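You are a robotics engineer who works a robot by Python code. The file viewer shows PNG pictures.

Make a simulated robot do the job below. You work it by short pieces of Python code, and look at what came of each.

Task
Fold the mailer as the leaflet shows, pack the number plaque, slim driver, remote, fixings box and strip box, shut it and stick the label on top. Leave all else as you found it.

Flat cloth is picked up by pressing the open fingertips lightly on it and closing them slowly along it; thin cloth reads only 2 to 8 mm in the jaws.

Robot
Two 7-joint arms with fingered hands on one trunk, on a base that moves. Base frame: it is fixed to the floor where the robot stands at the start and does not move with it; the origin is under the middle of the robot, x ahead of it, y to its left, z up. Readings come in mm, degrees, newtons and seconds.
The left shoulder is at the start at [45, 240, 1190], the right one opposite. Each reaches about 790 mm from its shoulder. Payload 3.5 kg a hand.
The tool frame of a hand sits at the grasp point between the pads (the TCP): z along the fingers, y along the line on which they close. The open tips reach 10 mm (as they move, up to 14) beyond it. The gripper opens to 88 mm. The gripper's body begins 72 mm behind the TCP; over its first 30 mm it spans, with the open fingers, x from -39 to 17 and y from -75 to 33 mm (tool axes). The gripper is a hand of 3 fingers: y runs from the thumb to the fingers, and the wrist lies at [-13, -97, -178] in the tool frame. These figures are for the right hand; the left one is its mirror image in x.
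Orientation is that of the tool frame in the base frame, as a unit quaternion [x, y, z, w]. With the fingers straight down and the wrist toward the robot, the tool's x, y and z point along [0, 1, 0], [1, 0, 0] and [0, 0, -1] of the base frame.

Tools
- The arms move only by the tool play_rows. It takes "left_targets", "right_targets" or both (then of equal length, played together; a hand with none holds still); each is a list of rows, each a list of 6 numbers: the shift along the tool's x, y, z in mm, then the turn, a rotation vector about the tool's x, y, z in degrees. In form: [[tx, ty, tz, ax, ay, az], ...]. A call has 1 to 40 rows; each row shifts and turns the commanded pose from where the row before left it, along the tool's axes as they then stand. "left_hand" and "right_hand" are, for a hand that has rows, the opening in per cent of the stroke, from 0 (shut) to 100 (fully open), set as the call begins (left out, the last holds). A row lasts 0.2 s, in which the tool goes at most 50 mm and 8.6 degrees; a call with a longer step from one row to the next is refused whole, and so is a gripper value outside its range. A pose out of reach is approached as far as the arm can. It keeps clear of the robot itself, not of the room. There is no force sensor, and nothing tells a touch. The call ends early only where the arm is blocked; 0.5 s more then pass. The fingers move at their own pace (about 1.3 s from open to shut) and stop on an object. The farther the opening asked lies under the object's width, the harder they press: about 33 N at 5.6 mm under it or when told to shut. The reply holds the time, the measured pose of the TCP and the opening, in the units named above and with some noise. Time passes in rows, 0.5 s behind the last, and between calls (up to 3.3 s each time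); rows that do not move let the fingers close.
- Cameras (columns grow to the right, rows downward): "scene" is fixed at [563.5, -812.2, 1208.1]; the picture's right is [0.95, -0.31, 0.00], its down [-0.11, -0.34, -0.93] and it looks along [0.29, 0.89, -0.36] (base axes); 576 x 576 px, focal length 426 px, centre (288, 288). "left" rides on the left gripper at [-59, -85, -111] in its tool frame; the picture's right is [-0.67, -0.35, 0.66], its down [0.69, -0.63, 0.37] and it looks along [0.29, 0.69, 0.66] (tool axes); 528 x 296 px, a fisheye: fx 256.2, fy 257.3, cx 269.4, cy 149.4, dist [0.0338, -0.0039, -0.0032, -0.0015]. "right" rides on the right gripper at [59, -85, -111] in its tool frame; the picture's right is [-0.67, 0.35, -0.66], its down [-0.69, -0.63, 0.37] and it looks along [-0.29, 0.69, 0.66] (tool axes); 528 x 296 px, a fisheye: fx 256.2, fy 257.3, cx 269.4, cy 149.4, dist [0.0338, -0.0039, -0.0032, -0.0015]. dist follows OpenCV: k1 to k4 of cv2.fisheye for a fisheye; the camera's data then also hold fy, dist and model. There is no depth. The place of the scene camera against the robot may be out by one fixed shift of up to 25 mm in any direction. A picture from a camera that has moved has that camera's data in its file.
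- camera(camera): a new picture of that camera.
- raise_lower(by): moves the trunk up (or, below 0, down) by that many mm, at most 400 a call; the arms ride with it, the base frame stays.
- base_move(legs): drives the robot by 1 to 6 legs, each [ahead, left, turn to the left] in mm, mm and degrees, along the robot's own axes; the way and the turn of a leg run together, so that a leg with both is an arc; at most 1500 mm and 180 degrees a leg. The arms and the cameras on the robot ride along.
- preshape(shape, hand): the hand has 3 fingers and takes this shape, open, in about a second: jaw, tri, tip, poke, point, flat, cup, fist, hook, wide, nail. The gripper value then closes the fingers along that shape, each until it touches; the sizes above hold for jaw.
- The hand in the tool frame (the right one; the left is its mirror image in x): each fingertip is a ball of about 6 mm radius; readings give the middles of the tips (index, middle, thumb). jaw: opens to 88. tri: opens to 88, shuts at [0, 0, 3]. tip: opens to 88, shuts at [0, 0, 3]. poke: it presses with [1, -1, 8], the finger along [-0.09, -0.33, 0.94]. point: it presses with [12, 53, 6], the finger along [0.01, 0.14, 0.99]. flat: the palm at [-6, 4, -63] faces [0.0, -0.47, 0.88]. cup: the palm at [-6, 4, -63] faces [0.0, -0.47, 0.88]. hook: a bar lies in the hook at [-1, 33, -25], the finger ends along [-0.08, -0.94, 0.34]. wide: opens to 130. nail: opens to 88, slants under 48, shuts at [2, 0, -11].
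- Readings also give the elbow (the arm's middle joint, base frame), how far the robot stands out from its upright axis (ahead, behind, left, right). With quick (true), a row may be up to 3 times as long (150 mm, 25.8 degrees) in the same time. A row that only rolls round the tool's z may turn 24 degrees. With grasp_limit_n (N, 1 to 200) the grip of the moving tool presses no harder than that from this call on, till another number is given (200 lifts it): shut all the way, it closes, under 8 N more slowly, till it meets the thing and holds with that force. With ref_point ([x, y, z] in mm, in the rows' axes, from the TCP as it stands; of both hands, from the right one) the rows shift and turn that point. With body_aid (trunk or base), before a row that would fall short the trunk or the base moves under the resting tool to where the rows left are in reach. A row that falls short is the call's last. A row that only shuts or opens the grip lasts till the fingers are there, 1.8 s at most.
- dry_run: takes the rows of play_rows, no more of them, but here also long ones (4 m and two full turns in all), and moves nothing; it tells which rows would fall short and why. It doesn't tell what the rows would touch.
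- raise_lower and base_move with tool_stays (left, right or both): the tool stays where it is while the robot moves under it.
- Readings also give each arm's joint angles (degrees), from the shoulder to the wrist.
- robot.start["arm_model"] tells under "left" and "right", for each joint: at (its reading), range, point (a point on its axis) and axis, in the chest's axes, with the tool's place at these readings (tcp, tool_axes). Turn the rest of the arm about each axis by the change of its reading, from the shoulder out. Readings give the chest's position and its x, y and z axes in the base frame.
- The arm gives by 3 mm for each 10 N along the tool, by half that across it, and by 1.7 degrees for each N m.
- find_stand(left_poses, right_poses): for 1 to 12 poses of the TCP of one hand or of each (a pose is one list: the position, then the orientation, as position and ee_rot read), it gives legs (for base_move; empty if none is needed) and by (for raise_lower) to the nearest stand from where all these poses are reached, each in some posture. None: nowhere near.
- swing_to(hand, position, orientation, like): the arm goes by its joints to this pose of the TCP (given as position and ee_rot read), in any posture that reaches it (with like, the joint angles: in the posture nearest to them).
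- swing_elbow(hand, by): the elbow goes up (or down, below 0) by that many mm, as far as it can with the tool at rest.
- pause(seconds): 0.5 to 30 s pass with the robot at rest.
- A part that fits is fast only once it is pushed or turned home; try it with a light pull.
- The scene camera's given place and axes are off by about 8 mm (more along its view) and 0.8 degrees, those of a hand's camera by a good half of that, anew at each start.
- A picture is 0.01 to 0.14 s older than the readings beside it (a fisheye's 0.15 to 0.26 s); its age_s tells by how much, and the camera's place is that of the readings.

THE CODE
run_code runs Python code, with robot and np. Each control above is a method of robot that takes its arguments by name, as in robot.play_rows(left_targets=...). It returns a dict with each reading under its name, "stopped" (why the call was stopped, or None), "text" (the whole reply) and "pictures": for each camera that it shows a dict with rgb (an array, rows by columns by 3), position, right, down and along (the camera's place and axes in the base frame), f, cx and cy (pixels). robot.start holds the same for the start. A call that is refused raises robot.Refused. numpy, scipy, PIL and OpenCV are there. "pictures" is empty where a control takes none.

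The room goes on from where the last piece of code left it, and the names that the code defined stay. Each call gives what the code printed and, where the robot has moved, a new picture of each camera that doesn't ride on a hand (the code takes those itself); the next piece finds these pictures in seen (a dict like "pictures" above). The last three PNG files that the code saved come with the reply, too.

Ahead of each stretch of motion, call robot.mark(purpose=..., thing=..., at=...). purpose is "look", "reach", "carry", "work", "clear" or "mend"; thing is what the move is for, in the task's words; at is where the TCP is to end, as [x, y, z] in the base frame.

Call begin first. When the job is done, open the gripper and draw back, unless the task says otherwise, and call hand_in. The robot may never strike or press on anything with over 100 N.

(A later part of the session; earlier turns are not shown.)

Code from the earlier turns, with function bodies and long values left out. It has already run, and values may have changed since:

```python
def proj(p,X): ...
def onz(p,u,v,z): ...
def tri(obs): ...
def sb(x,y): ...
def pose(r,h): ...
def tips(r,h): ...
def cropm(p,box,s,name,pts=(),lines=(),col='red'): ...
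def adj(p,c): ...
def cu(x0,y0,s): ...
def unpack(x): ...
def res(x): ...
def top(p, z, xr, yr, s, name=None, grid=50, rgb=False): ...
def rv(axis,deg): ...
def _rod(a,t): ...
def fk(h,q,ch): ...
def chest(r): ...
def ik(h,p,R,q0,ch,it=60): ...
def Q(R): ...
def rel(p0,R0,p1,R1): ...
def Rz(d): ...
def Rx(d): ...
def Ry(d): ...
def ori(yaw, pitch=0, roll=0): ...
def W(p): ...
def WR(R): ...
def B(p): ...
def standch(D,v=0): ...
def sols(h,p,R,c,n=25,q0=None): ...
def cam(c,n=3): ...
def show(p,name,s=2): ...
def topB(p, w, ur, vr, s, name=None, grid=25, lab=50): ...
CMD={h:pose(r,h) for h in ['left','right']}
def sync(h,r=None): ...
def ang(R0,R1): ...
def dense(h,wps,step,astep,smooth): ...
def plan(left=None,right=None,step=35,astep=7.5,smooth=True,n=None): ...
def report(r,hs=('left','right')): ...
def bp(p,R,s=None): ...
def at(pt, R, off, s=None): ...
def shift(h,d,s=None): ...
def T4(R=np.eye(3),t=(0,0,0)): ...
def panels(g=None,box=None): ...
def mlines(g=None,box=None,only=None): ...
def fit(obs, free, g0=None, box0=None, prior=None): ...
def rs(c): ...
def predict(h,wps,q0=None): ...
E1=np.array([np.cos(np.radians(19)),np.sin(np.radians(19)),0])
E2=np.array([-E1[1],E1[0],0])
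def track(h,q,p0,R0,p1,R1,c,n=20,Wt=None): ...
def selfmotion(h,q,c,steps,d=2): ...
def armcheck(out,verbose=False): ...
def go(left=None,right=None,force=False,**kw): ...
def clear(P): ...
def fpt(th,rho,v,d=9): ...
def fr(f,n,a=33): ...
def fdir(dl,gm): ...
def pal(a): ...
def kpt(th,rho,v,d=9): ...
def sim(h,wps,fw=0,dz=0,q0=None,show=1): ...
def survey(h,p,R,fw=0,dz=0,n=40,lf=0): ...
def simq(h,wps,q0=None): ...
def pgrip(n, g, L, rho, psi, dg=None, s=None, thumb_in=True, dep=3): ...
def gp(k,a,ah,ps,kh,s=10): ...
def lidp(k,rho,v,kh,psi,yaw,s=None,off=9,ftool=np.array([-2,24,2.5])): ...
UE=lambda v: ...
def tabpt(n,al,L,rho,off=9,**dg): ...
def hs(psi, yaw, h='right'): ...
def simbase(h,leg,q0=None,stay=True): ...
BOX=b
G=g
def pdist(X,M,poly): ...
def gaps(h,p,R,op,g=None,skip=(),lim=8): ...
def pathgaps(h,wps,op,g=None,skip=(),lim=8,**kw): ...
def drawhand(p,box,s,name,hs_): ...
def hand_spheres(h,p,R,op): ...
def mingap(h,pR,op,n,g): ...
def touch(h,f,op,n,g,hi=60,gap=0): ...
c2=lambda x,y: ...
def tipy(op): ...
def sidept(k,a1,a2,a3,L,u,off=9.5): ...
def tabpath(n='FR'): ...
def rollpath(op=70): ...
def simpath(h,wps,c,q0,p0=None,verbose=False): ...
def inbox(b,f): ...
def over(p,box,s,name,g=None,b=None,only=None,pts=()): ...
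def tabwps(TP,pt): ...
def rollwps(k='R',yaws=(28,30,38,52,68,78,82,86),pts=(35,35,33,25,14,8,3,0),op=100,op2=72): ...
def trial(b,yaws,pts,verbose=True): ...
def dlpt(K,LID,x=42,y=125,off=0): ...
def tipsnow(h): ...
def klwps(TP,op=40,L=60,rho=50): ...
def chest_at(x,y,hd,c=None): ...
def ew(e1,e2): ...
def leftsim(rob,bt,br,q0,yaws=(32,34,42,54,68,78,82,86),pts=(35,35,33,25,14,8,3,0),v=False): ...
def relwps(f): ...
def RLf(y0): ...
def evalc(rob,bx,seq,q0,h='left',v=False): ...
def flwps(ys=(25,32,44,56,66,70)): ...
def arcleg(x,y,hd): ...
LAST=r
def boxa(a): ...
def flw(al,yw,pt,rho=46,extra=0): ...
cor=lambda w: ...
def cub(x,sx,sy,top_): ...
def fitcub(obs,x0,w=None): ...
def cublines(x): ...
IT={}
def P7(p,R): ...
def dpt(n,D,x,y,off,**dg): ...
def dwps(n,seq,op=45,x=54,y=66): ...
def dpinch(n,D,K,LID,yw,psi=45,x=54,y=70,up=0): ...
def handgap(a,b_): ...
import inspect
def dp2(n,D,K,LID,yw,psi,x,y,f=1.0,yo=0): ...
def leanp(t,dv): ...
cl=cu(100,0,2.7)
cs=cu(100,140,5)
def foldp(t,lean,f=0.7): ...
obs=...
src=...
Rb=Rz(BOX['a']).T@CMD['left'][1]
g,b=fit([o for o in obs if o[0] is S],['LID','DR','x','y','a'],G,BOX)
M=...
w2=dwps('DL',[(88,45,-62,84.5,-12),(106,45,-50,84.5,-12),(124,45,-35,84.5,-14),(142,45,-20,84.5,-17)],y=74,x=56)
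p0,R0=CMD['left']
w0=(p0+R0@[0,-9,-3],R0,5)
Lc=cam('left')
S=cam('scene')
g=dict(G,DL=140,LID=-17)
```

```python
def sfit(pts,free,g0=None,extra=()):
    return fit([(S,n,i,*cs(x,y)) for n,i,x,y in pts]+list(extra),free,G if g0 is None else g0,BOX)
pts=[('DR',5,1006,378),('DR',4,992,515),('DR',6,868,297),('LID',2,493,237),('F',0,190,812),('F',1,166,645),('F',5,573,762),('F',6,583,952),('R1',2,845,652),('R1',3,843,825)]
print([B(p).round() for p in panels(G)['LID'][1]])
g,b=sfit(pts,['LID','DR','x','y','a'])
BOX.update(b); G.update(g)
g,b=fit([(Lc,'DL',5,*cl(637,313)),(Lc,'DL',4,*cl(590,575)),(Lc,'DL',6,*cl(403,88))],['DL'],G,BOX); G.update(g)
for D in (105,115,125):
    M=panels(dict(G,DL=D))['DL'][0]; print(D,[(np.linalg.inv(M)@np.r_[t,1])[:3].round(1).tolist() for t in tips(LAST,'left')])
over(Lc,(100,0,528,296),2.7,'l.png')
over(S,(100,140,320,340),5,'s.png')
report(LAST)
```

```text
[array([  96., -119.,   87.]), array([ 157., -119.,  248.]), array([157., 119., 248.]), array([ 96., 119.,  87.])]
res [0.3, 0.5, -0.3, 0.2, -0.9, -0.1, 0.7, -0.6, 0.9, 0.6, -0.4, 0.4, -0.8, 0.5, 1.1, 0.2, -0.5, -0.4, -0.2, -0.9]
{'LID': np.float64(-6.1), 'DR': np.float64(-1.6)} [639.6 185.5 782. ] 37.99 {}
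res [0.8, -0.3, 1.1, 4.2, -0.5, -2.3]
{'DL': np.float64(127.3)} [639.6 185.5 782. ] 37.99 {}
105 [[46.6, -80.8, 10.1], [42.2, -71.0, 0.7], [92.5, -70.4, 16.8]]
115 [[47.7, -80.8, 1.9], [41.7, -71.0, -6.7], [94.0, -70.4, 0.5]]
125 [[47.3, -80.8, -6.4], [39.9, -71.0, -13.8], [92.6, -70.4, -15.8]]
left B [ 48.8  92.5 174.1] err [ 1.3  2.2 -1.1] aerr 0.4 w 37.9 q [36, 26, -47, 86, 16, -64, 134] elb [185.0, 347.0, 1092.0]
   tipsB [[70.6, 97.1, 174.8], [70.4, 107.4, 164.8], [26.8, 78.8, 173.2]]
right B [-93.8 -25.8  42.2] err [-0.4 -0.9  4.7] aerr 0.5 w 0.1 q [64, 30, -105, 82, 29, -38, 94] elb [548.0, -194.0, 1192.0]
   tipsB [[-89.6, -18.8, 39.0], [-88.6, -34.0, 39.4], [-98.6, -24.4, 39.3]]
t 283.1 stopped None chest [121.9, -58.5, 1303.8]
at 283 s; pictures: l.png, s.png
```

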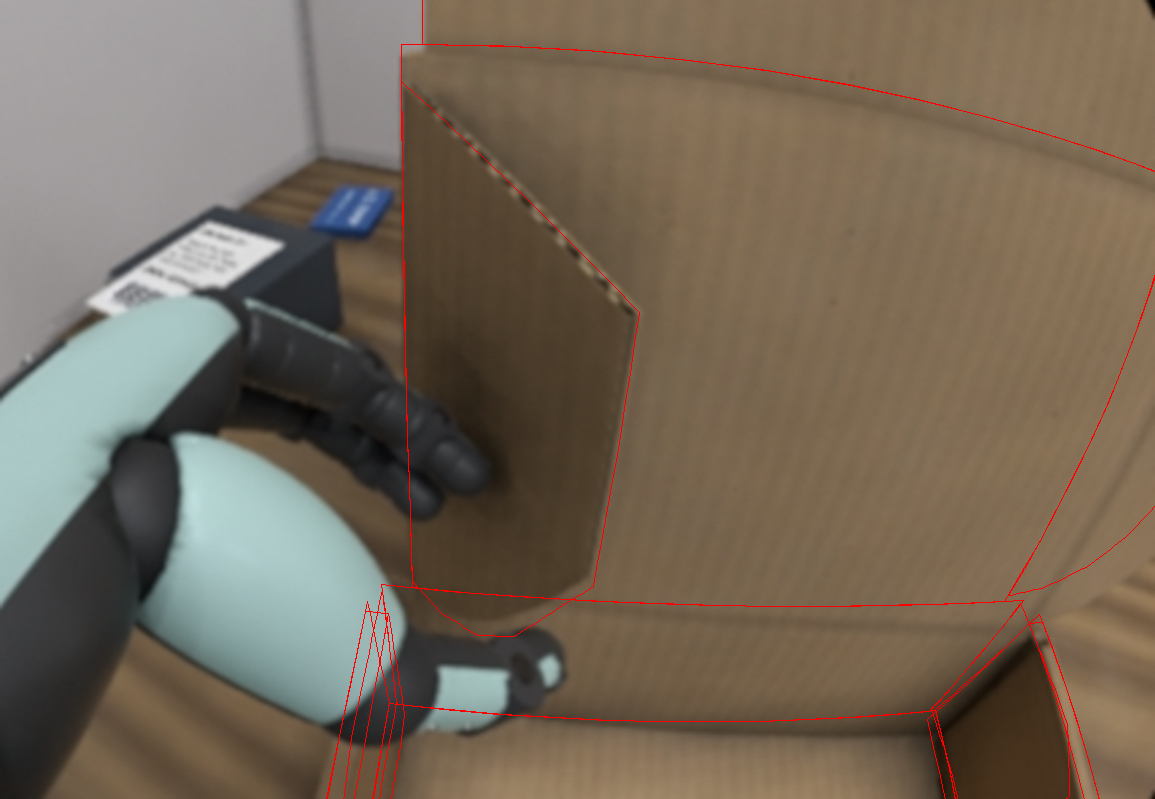

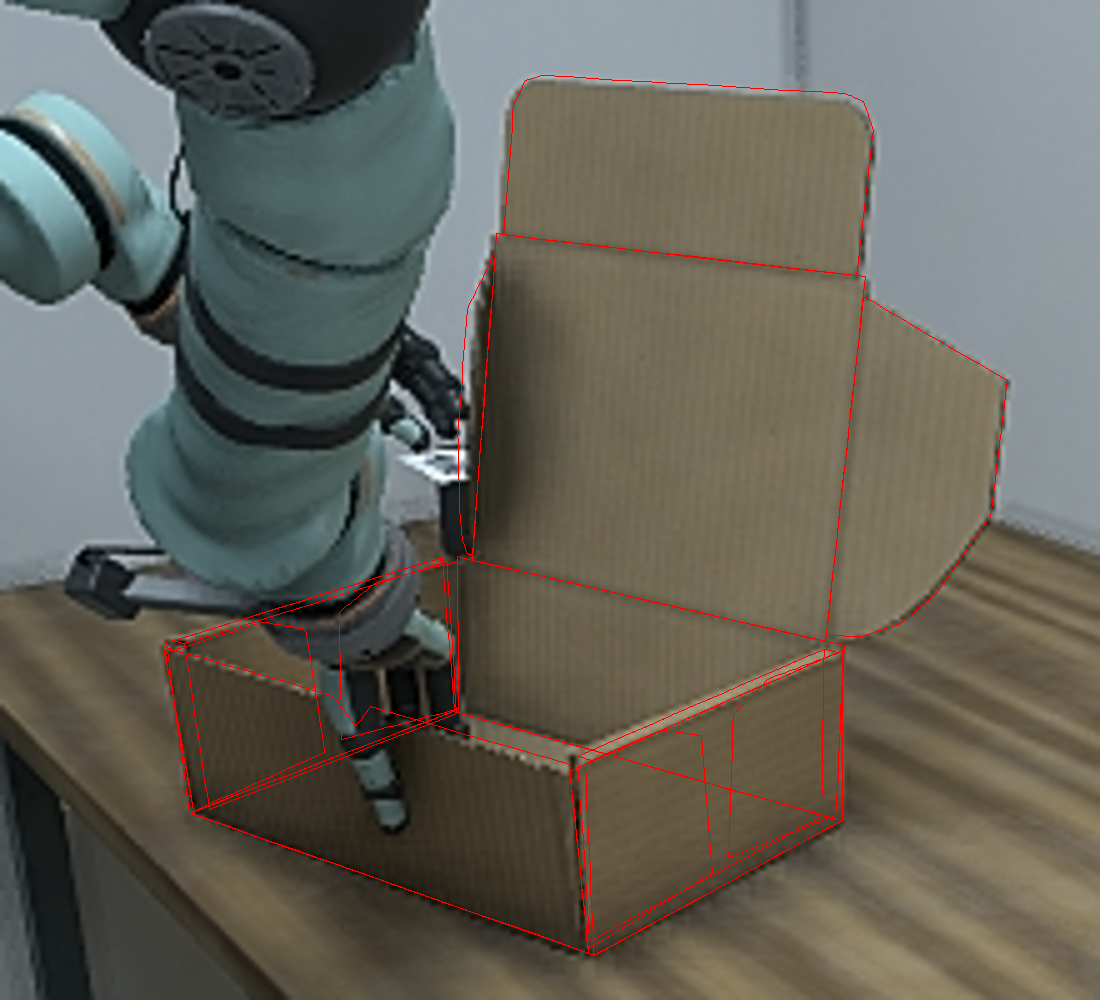

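```python
p0,R0=CMD['left']; M=panels(G)['DL'][0]; n_=M[:3,2]; xd=M[:3,0]
w1=(p0+11*n_-1*xd+Rz(BOX['a'])@[3,0,0],R0)
robot.mark(purpose='work',thing='left dust flap of the mailer',at=[float(x) for x in w1[0]])
r=go(left=[(p0+n_,R0,1),w1+(6,)],right=[shift('right',[0,0,-4],4),shift('right',[0,0,-4.2],0.1)],lh=45,rh=0)
Lc=cam('left'); S=cam('scene')
g=dict(G,DL=139,LID=-8)
over(Lc,(100,0,528,296),2.7,'l.png',g=g)
over(S,(100,140,320,340),5,'s.png',g=g)
```

```text
left B [ 57.5  84.8 174.2] err [-0.3  2.7  0.5] aerr 0.3 w 39.3 q [38, 25, -48, 82, 16, -62, 135] elb [197.0, 341.0, 1092.0]
   tipsB [[83.3, 90.3, 175.3], [79.1, 99.7, 164.9], [35.5, 71.1, 173.2]]
right B [-93.9 -26.9  41. ] err [-0.4 -2.   7.7] aerr 0.6 w 0.1 q [64, 30, -105, 81, 29, -38, 94] elb [550.0, -199.0, 1193.0]
   tipsB [[-89.7, -19.9, 37.8], [-90.3, -34.8, 39.0], [-98.7, -25.5, 38.1]]
t 284.3 stopped None chest [119.7, -59.6, 1302.9]
at 284 s; pictures: scene, l.png, s.png
```

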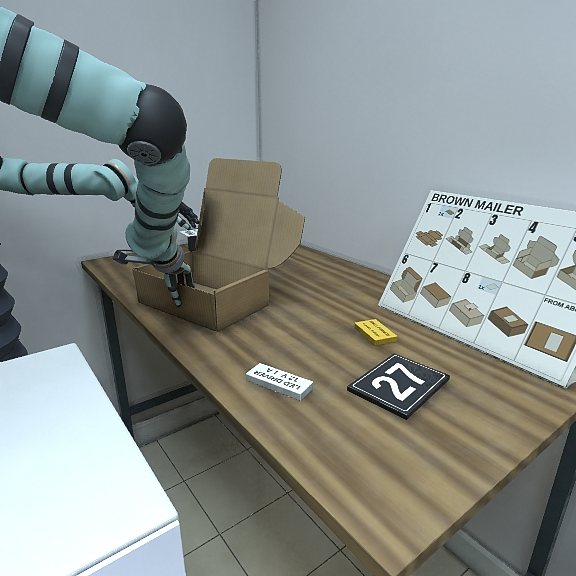

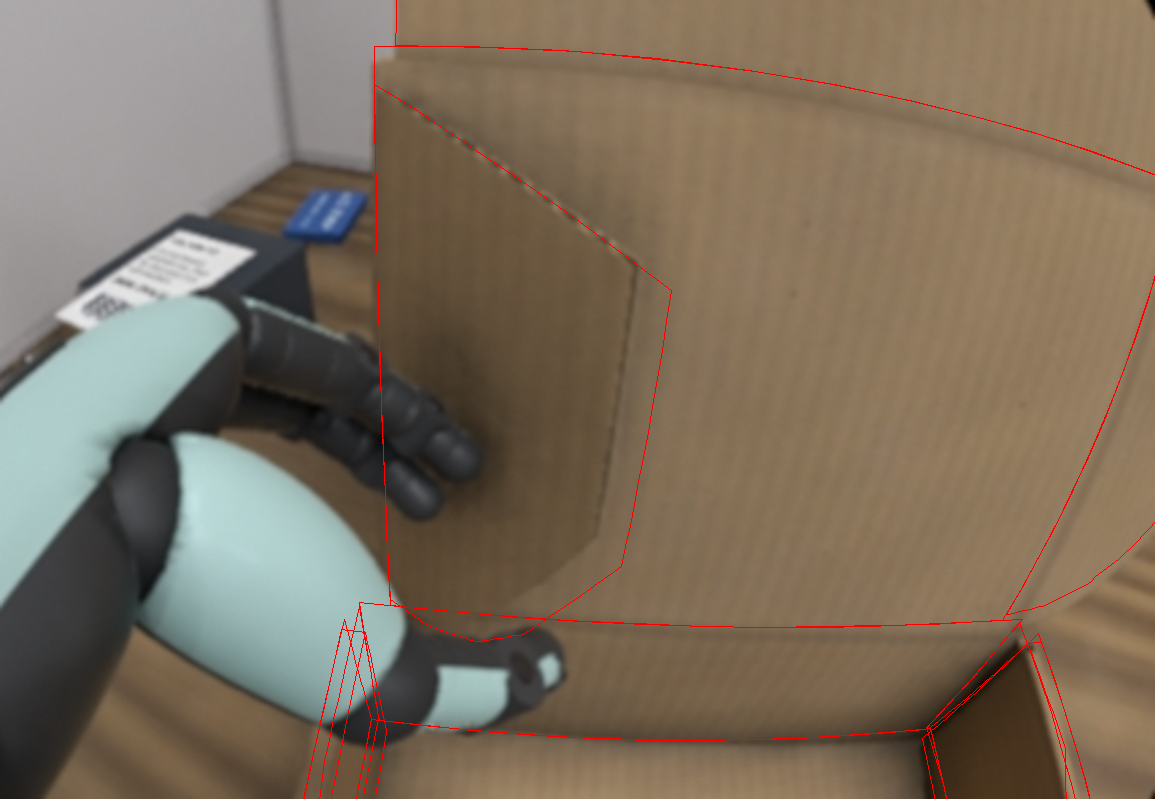

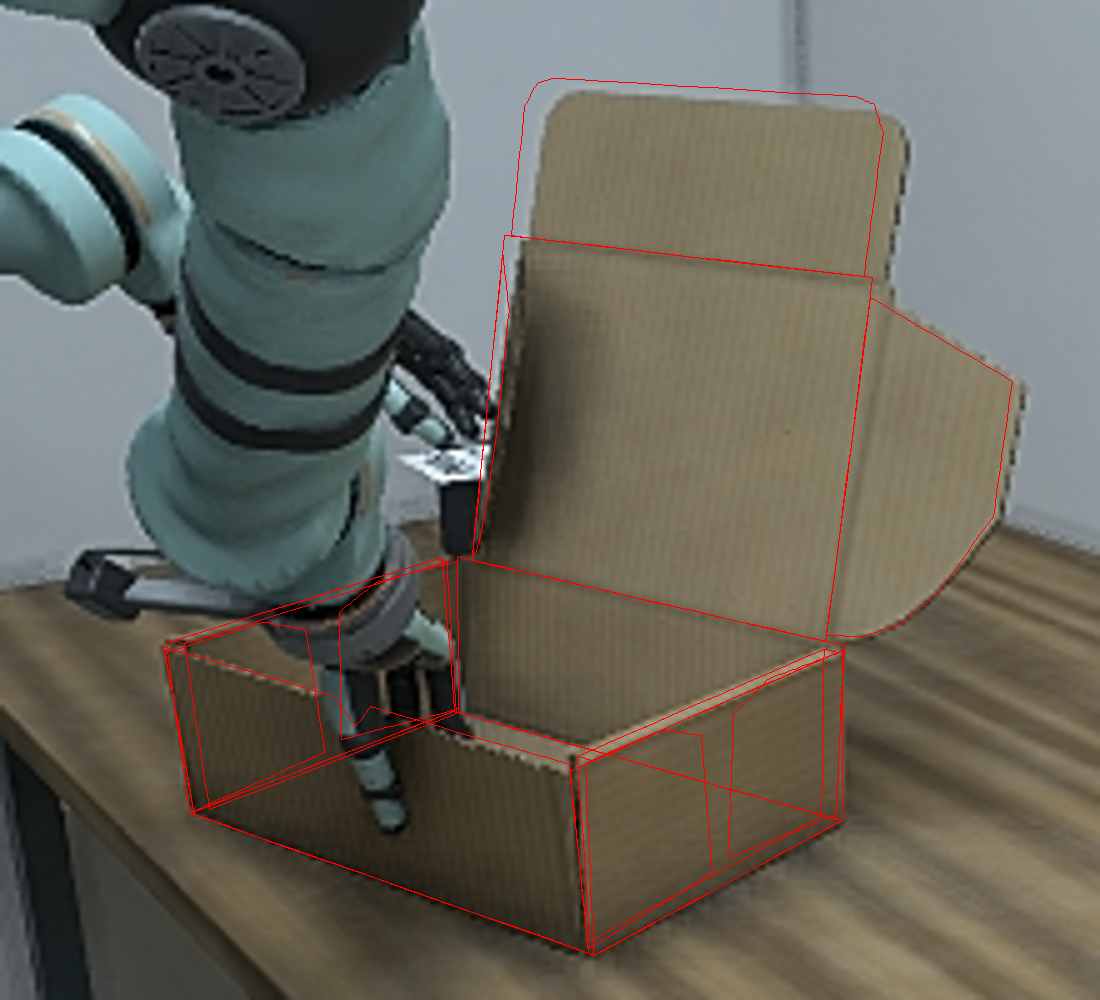

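```python
g,b=sfit([('DR',5,1025,385),('DR',4,1003,520),('DR',6,893,302),('LID',2,521,240)],['LID','DR']); G.update(g)
g,b=fit([(Lc,'DL',5,*cl(637,265)),(Lc,'DL',4,*cl(598,535)),(Lc,'DL',6,*cl(375,92))],['DL'],G,BOX); G.update(g)
def wp_(x,y,z,yaw,pitch=0): return (np.array([x,y,z],float),ori(yaw,pitch))
def packseq(bx):
    o=np.r_[ew(bx[0],bx[1]),782.]; a=bx[2]; Bp=lambda u,v,w:(o+Rz(a)@[u,v,w],ori(a))
    pl,dr,fx,rm=IT['plaque'],IT['driver'],IT['fix'],IT['remote']
    R_=[Bp(-90,-26,160),wp_(pl[0],pl[1],880,-61),wp_(pl[0],pl[1],785,-61),wp_(pl[0],pl[1],900,-61),Bp(-10,0,130),Bp(0,0,8),Bp(0,0,130),wp_(dr[0],dr[1],860,40),wp_(dr[0],dr[1],790,40),Bp(20,-35,130),Bp(28,-35,18),Bp(20,-35,130),wp_(fx[0],fx[1],860,2),wp_(fx[0],fx[1],790,2),Bp(20,-35,130),Bp(28,-35,30)]
    L_=[wp_(rm[0],rm[1],900,33),wp_(rm[0],rm[1],790,33),Bp(-40,100,140),Bp(-28,-25,130),Bp(-28,-25,14)]
    return R_,L_
for rob,bx in [((310,-130,19),(700,-20,19)),((310,-130,19),(700,-20,5)),((310,-100,19),(700,0,5))]:
    print(rob,bx); c_=chest_at(*ew(rob[0],rob[1]),rob[2]); R_,L_=packseq(bx)
    simpath('right',R_,c_,LAST['right_joint angles'],None,True); print(' L'); simpath('left',L_,c_,[20,10,-10,100,20,-90,90],None,True)
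```

```text
res [0.4, 0.0, -0.3, -0.4, -1.1, 0.0, 0.8, 0.0]
{'LID': np.float64(-13.1), 'DR': np.float64(-2.3)} [639.6 185.5 782. ] 37.99 {}
res [0.5, -5.4, 0.6, 3.4, 4.5, -3.0]
{'DL': np.float64(133.6)} [639.6 185.5 782. ] 37.99 {}
(310, -130, 19) (700, -20, 19)
   [  57.    8.  -86.  105.   63. -127.  149.] [ 659. -130. 1134.] [323. 387. 564.] 0.0
   [  45.   54.  -67.   78.   68. -101.  154.] [ 680. -368. 1184.] [299. 360. 564.] 0.0
   [ 42.  40. -71.  55.  57. -83. 147.] [ 671. -317. 1135.] [278. 425. 954.] 0.1
   [  45.   56.  -66.   81.   71. -104.  155.] [ 680. -375. 1193.] [278. 425. 954.] 0.1
   [  61.    4.  -85.   84.   54. -103.  131.] [ 659. -104. 1152.] [309. 394. 538.] 0.0
   [ 55.  -6. -96.  55.  39. -75. 124.] [ 608.  -79. 1116.] [310. 466. 538.] 0.1
   [  62.    4.  -85.   82.   53. -100.  129.] [ 660. -103. 1155.] [310. 466. 538.] 0.1
   [  49.   76. -107.  119.   -5.  -40.  113.] [ 647. -450. 1261.] [336. 223. 538.] 0.0
   [  40.   66. -104.  105.  -15.  -37.  119.] [ 644. -432. 1205.] [293. 205. 972.] 0.0
   [ 61.  10. -83.  86.  52. -98. 126.] [ 676. -133. 1154.] [293. 205. 573.] 0.0
   [ 55.   1. -93.  61.  38. -75. 120.] [ 634. -109. 1119.] [309. 457. 573.] 0.0
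   [ 60.  10. -83.  86.  52. -98. 125.] [ 675. -134. 1153.] [309. 457. 573.] 0.0
   [ 57.  40. -84.  64.  49. -52.  96.] [ 711. -283. 1189.] [343. 439. 573.] 0.0
   [ 53.  29. -86.  43.  44. -39.  91.] [ 692. -236. 1146.] [320. 466. 879.] 0.2
   [ 58.  10. -81.  86.  50. -99. 124.] [ 670. -137. 1144.] [320. 430. 573.] 0.2
   [ 54.   3. -89.  64.  38. -78. 119.] [ 636. -116. 1117.] [306. 458. 573.] 0.0
 L
   [-10.  53.   5.  91.  62. -56.  26.] [ 169.  434. 1124.] [578. 639. 100.] 0.0
   [ -3.  44.  -2.  69.  57. -38.   9.] [ 209.  411. 1084.] [740. 852. 100.] 0.0
   [ -6.  18. -17. 126.  30. -94.  51.] [ 229.  287. 1013.] [607. 574. 100.] 0.1
   [  0.   3. -31. 116.  13. -98.  60.] [ 288.  218. 1002.] [523. 472. 308.] 0.0
   [  2.   9. -37.  95.   3. -73.  65.] [ 283.  247. 1003.] [523. 451. 364.] 0.0
(310, -130, 19) (700, -20, 5)
   [  51.   -2.  -80.   96.   69. -144.  165.] [ 617. -101. 1107.] [296. 391. 517.] 0.1
   [  37.   50.  -54.   78.   63. -107.  150.] [ 662. -368. 1156.] [240. 372. 517.] 0.3
   [ 38.  38. -60.  55.  50. -86. 143.] [ 658. -318. 1119.] [257. 425. 954.] 0.1
   [  38.   52.  -52.   81.   65. -111.  152.] [ 663. -375. 1162.] [257. 425. 954.] 0.1
   [  56.   -2.  -78.   78.   55. -116.  142.] [ 629.  -90. 1128.] [266. 402. 511.] 0.0
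   [ 52. -12. -91.  47.  41. -84. 133.] [ 582.  -62. 1110.] [306. 485. 511.] 0.1
   [  57.   -2.  -78.   76.   55. -114.  140.] [ 633.  -90. 1132.] [306. 485. 514.] 0.1
   [  47.   76. -104.  119.   -4.  -40.  110.] [ 642. -454. 1258.] [308. 223. 514.] 0.0
   [  38.   67. -101.  105.  -14.  -37.  116.] [ 638. -436. 1201.] [287. 205. 972.] 0.0
   [  53.    5.  -75.   84.   52. -115.  137.] [ 645. -127. 1119.] [287. 205. 553.] 0.0
   [ 50.  -2. -86.  59.  39. -87. 131.] [ 613. -103. 1103.] [291. 465. 553.] 0.0
   [  53.    5.  -75.   84.   52. -115.  137.] [ 645. -127. 1119.] [291. 465. 553.] 0.0
   [ 54.  40. -77.  64.  47. -55.  93.] [ 704. -287. 1176.] [306. 440. 553.] 0.0
   [ 51.  28. -79.  43.  42. -40.  88.] [ 687. -239. 1139.] [311. 466. 879.] 0.2
   [  50.    4.  -72.   84.   49. -116.  134.] [ 635. -129. 1107.] [291. 431. 553.] 0.2
   [ 49.  -1. -83.  62.  38. -91. 130.] [ 613. -110. 1099.] [285. 466. 553.] 0.0
 L
   [-10.  53.   5.  91.  62. -56.  26.] [ 169.  434. 1124.] [578. 639. 100.] 0.0
   [ -3.  44.  -2.  69.  57. -38.   9.] [ 209.  411. 1084.] [740. 852. 100.] 0.0
   [  0.  29. -18. 121.  44. -86.  41.] [ 245.  349. 1035.] [663. 613. 100.] 0.0
   [  3.  13. -32. 118.  26. -94.  51.] [ 283.  271. 1007.] [574. 497. 255.] 0.0
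   [  3.  16. -39.  97.  13. -66.  50.] [ 277.  283. 1009.] [574. 477. 327.] 0.0
(310, -100, 19) (700, 0, 5)
   [  50.   -0.  -80.   98.   70. -145.  165.] [ 611.  -82. 1105.] [304. 407. 497.] 0.1
   [  38.   53.  -56.   76.   63. -101.  146.] [ 653. -351. 1167.] [247. 376. 497.] 0.3
   [ 38.  40. -61.  52.  51. -81. 139.] [ 650. -298. 1125.] [261. 425. 954.] 0.1
   [  38.   55.  -54.   79.   65. -104.  147.] [ 653. -359. 1174.] [261. 425. 954.] 0.1
   [  56.   -0.  -79.   80.   55. -117.  142.] [ 625.  -70. 1127.] [272. 405. 491.] 0.0
   [ 52.  -9. -92.  50.  41. -85. 134.] [ 581.  -44. 1108.] [317. 502. 491.] 0.1
   [  57.    0.  -79.   79.   55. -115.  141.] [ 629.  -70. 1132.] [317. 502. 494.] 0.1
   [  45.   80. -103.  117.   -9.  -33.  110.] [ 620. -438. 1268.] [310. 223. 494.] 0.1
   [ 36.  70. -98. 102. -19. -31. 116.] [ 618. -422. 1209.] [288. 205. 972.] 0.1
   [  53.    7.  -76.   86.   52. -115.  137.] [ 640. -107. 1120.] [288. 205. 533.] 0.1
   [ 50.   0. -87.  61.  39. -88. 132.] [ 610.  -84. 1103.] [301. 480. 533.] 0.0
   [  53.    7.  -75.   86.   52. -115.  137.] [ 640. -107. 1120.] [301. 480. 533.] 0.0
   [ 54.  43. -78.  63.  48. -51.  90.] [ 694. -273. 1182.] [312. 443. 533.] 0.1
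   [ 51.  31. -80.  42.  44. -37.  84.] [ 679. -224. 1142.] [311. 466. 879.] 0.3
   [  49.    6.  -72.   86.   49. -116.  134.] [ 630. -110. 1107.] [295. 435. 533.] 0.3
   [ 48.   1. -83.  65.  38. -92. 130.] [ 609.  -92. 1098.] [293. 481. 533.] 0.0
 L
   [-11.  51.   4.  96.  57. -58.  33.] [ 157.  455. 1117.] [607. 662. 100.] 0.0
   [ -5.  42.  -4.  75.  50. -40.  19.] [ 193.  430. 1078.] [762. 852. 100.] 0.0
   [  1.  28. -19. 121.  43. -87.  42.] [ 240.  374. 1033.] [688. 630. 100.] 0.0
   [  3.  12. -34. 118.  25. -94.  52.] [ 279.  295. 1007.] [599. 513. 229.] 0.0
   [  4.  15. -40.  97.  12. -66.  52.] [ 273.  308. 1009.] [599. 494. 302.] 0.0
at 284 s; pictures: none, as the robot has not moved
```

```python
R0=CMD['left'][1]
ws=[(W([35,98,176]),R0),(W([20,135,180]),R0)]
robot.mark(purpose='clear',thing='left dust flap of the mailer',at=[float(x) for x in ws[-1][0]])
r=go(left=ws,step=18)
Lc=cam('left'); S=cam('scene')
g=dict(G,DL=92,LID=-3)
over(Lc,(100,0,528,296),2.7,'l.png',g=g)
over(S,(100,140,320,340),5,'s.png',g=g)
```

```text
left B [ 19.8 135.  178.1] err [-0.2  0.  -1.9] aerr 0.4 w 39.7 q [30, 34, -46, 98, 17, -66, 135] elb [139.0, 370.0, 1087.0]
   tipsB [[45.4, 140.2, 180.1], [41.4, 150.0, 168.8], [-2.2, 121.4, 177.2]]
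t 285.6 stopped None chest [119.1, -59.3, 1303.5]
at 286 s; pictures: scene, l.png, s.png
```

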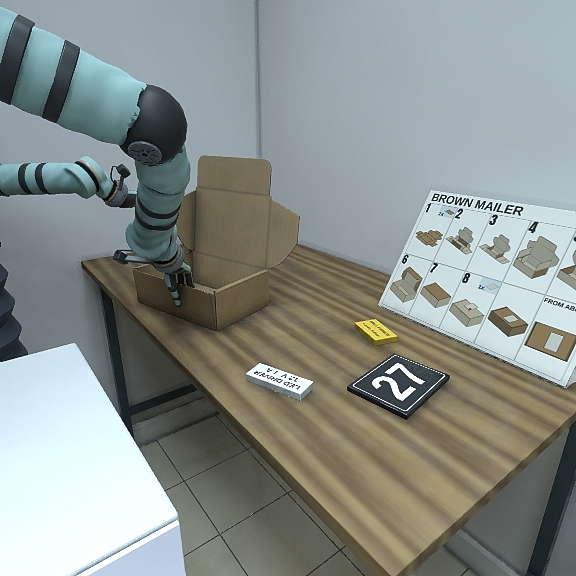

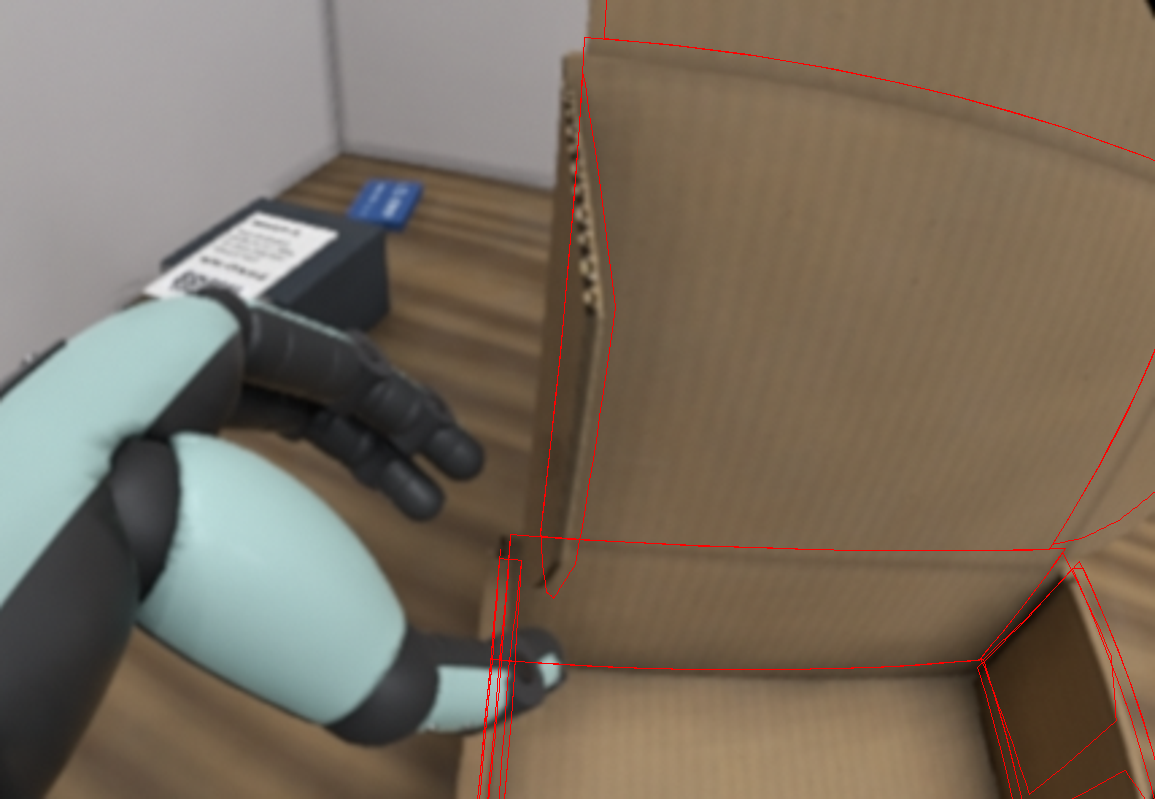

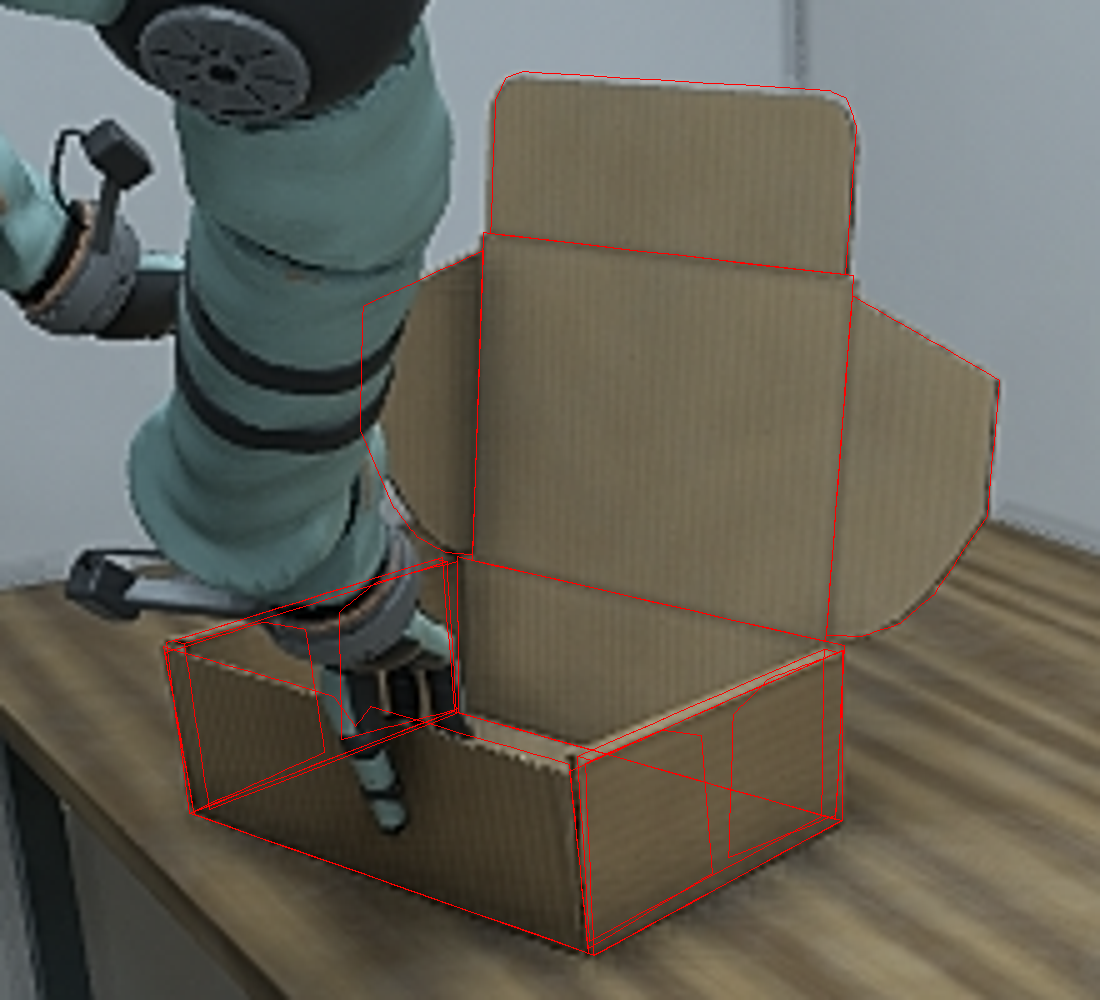

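```python
G.update(DL=92.5,LID=-3,K=84.5)
pm,Rm=pose(LAST,'right'); pc,Rc_=CMD['right']; pB=B(pm); yaw0=np.degrees(np.arctan2(Rc_[1,1],Rc_[0,1])); print(pB,yaw0,pc[2],pm[2])
oT=np.r_[ew(700,-10),782.]; aT=7; zt=pm[2]+2.0
pT=oT+Rz(aT)@pB; pT[2]=zt; p1=np.r_[pc[:2],zt]
wr=[(p1,Rc_,5),((p1+pT)/2,ori((yaw0+0)/2),12),(pT,ori(0),12)]
x0,y0,h0=LAST['robot x, y, heading']
RF=lambda f,l,z,yaw,pitch=0: (np.r_[np.array([x0,y0])+(Rz(h0)@[f,l,0])[:2],z],ori(h0+yaw,pitch))
wl=[(W([-15,175,195]),CMD['left'][1]),RF(330,380,990,10)]
simpath('right',wr,chest(LAST),LAST['right_joint angles'],None,True); simpath('left',wl,chest(LAST),LAST['left_joint angles'],None,True)
go(left=wl,right=wr,astep=5,dry=True)
```

```text
[-93.78591598 -26.96595941  41.        ] 56.999999999999986 815.2999999999998 823.0
   [  65.   30. -105.   80.   30.  -37.   93.] [ 548. -194. 1194.] [279. 316. 661.] 0.2
   [ 60.  19. -95.  72.  41. -65. 115.] [ 518. -154. 1159.] [257. 319. 585.] 0.2
   [ 59.   2. -86.  50.  50. -84. 132.] [ 462.  -85. 1139.] [255. 374. 502.] 0.1
   [ 23.  41. -43. 109.  19. -69. 137.] [  89.  387. 1092.] [725. 568. 168.] 0.0
   [ 14.  96. -48. 133.  40. -57. 101.] [ -53.  459. 1319.] [758. 586.  54.] 0.0
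left: cab 724/568 wall 54/195 elbow zmin 1088 wrist zmin 1079 end elb [ -54.  459. 1317.] q [ 13.  95. -47. 133.  40. -57. 100.] e 0.0
right: cab 256/318 wall 736/502 elbow zmin 1139 wrist zmin 993 end elb [ 462.  -85. 1139.] q [ 59.   2. -86.  50.  50. -84. 132.] e 0.0
DRY 14 every row is in reach
left fingertips at the last pose, as now bent (base frame): [[291.0, 451.0, 986.0], [282.0, 463.0, 986.0], [245.0, 424.0, 988.0]]
right fingertips at the last pose, as now bent (base frame): [[580.0, 184.0, 821.0], [575.0, 169.0, 822.0], [570.0, 182.0, 821.0]]
at 286 s; pictures: scene
```

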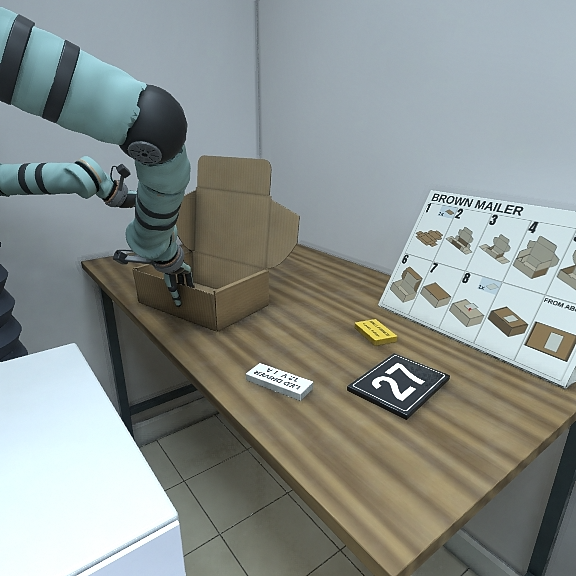

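```python
cR=chest_at(*ew(310,-130),19); rm=IT['remote']
oT=np.r_[ew(700,-10),782.]; Bp=lambda u,v,w,y=0:(oT+Rz(7)@[u,v,w],ori(7+y))
for park in [RF(400,300,950,10),RF(380,330,930,0,15),RF(400,300,950,10,20),(RF(400,300,960,0)[0],CMD['left'][1])]:
    print('park',park[0].round(),(park[0]@E1).round(),(park[0]@E2).round())
    r_=simpath('left',[wl[0],park],chest(LAST),LAST['left_joint angles'],None,True)
    simpath('left',[wp_(rm[0],rm[1],870,33),wp_(rm[0],rm[1],790,33),Bp(-60,150,140),Bp(-28,-25,130),Bp(-28,-25,14)],cR,r_[-1][0],None,True)
```

```text
park [366. 399. 950.] 476.0 258.0
   [ 23.  41. -43. 109.  19. -69. 137.] [  89.  387. 1092.] [725. 568. 168.] 0.0
   [ 29.  71. -56. 121.  45. -76. 101.] [  30.  463. 1212.] [758. 586.  77.] 0.0
   [ 17.  84. -61.  87.  34. -19.  78.] [ 228.  508. 1255.] [836. 665.  98.] 0.1
   [ 16.  69. -61.  70.  26. -13.  75.] [ 247.  489. 1185.] [827. 852.  99.] 0.1
   [ 23.  73. -58. 123.  36. -55.  78.] [ 266.  501. 1213.] [827. 659. 100.] 0.0
   [ 29.  40. -63. 120.  36. -90.  93.] [ 364.  416. 1099.] [715. 501. 118.] 0.0
   [ 26.  34. -71.  99.  18. -68.  91.] [ 356.  387. 1071.] [682. 481. 230.] 0.0
park [334. 416. 930.] 452.0 285.0
   [ 23.  41. -43. 109.  19. -69. 137.] [  89.  387. 1092.] [725. 568. 168.] 0.0
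   [ 15.  77. -57. 122.   5. -53. 107.] [ -27.  455. 1222.] [758. 586.  66.] 0.0
   [ 25.  85. -73.  88.  23. -17.  92.] [ 242.  512. 1267.] [852. 671.  97.] 0.1
   [ 20.  71. -68.  70.  14. -11.  91.] [ 257.  494. 1193.] [831. 852. 100.] 0.1
   [ 34.  76. -72. 123.  31. -52.  87.] [ 287.  509. 1241.] [831. 659. 100.] 0.0
   [ 38.  44. -73. 120.  37. -88. 102.] [ 392.  432. 1131.] [736. 501. 118.] 0.0
   [ 33.  36. -80.  99.  19. -69. 100.] [ 383.  399. 1092.] [695. 481. 224.] 0.0
park [366. 399. 950.] 476.0 258.0
   [ 23.  41. -43. 109.  19. -69. 137.] [  89.  387. 1092.] [725. 568. 168.] 0.0
   [ 17.  67. -55. 125.  10. -76. 114.] [  -3.  445. 1180.] [758. 586.  83.] 0.0
   [ 25.  85. -73.  88.  23. -17.  91.] [ 241.  512. 1267.] [821. 624.  98.] 0.2
   [ 20.  71. -68.  70.  14. -12.  91.] [ 256.  493. 1193.] [831. 852. 100.] 0.2
   [ 33.  76. -71. 123.  32. -52.  87.] [ 287.  509. 1240.] [831. 659. 100.] 0.0
   [ 38.  44. -72. 120.  37. -88. 101.] [ 391.  432. 1130.] [735. 501. 117.] 0.0
   [ 33.  36. -80.  99.  19. -69. 100.] [ 382.  398. 1091.] [695. 481. 224.] 0.0
park [366. 399. 960.] 476.0 258.0
   [ 23.  41. -43. 109.  19. -69. 137.] [  89.  387. 1092.] [725. 568. 168.] 0.0
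   [ -2.  67. -33. 121.   9. -45. 141.] [ -64.  420. 1169.] [758. 586.  87.] 0.0
   [ 25.  85. -73.  87.  23. -17.  91.] [ 242.  512. 1267.] [821. 674.  96.] 0.0
   [ 20.  71. -68.  70.  14. -12.  91.] [ 257.  493. 1193.] [831. 852. 100.] 0.0
   [ 33.  76. -71. 123.  32. -52.  87.] [ 287.  509. 1240.] [831. 659. 100.] 0.0
   [ 38.  44. -72. 120.  37. -88. 101.] [ 391.  432. 1130.] [735. 501. 117.] 0.0
   [ 33.  36. -80.  99.  19. -69. 100.] [ 382.  398. 1092.] [695. 481. 224.] 0.0
at 286 s; pictures: none, as the robot has not moved
```

```python
wr=[(p1,Rc_,5),((p1+pT)/2,ori(yaw0/2),12),(pT,ori(0),12)]
robot.mark(purpose='work',thing='mailer (turn it to face the robot)',at=[float(x) for x in pT])
r=go(left=[(W([-5,160,190]),CMD['left'][1],6),(W([-25,170,195]),CMD['left'][1],2)],right=wr,astep=5,lh=45,rh=0)
S=cam('scene'); Rc=cam('right')
b=dict(o=oT,a=7)
over(S,(100,140,320,340),5,'s.png',b=b)
over(Rc,(0,0,528,296),2,'r.png',b=b)
```

```text
left B [-24.9 170.9 194.3] err [ 0.1  0.9 -0.7] aerr 0.3 w 39.7 q [22, 40, -43, 112, 19, -72, 137] elb [86.0, 385.0, 1088.0]
   tipsB [[0.8, 176.2, 196.3], [-3.3, 186.0, 185.0], [-46.9, 157.3, 193.4]]
right B [-55.5  35.5  43.4] err [-1.6  0.1  0.4] aerr 0.8 w 0.1 q [59, 3, -87, 52, 51, -86, 134] elb [467.0, -86.0, 1140.0]
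   tipsB [[-48.0, 35.7, 39.9], [-59.0, 25.2, 40.8], [-57.4, 39.9, 40.0]]
t 290.3 stopped None chest [122.4, -57.4, 1303.3]
at 290 s; pictures: scene, s.png, r.png
```

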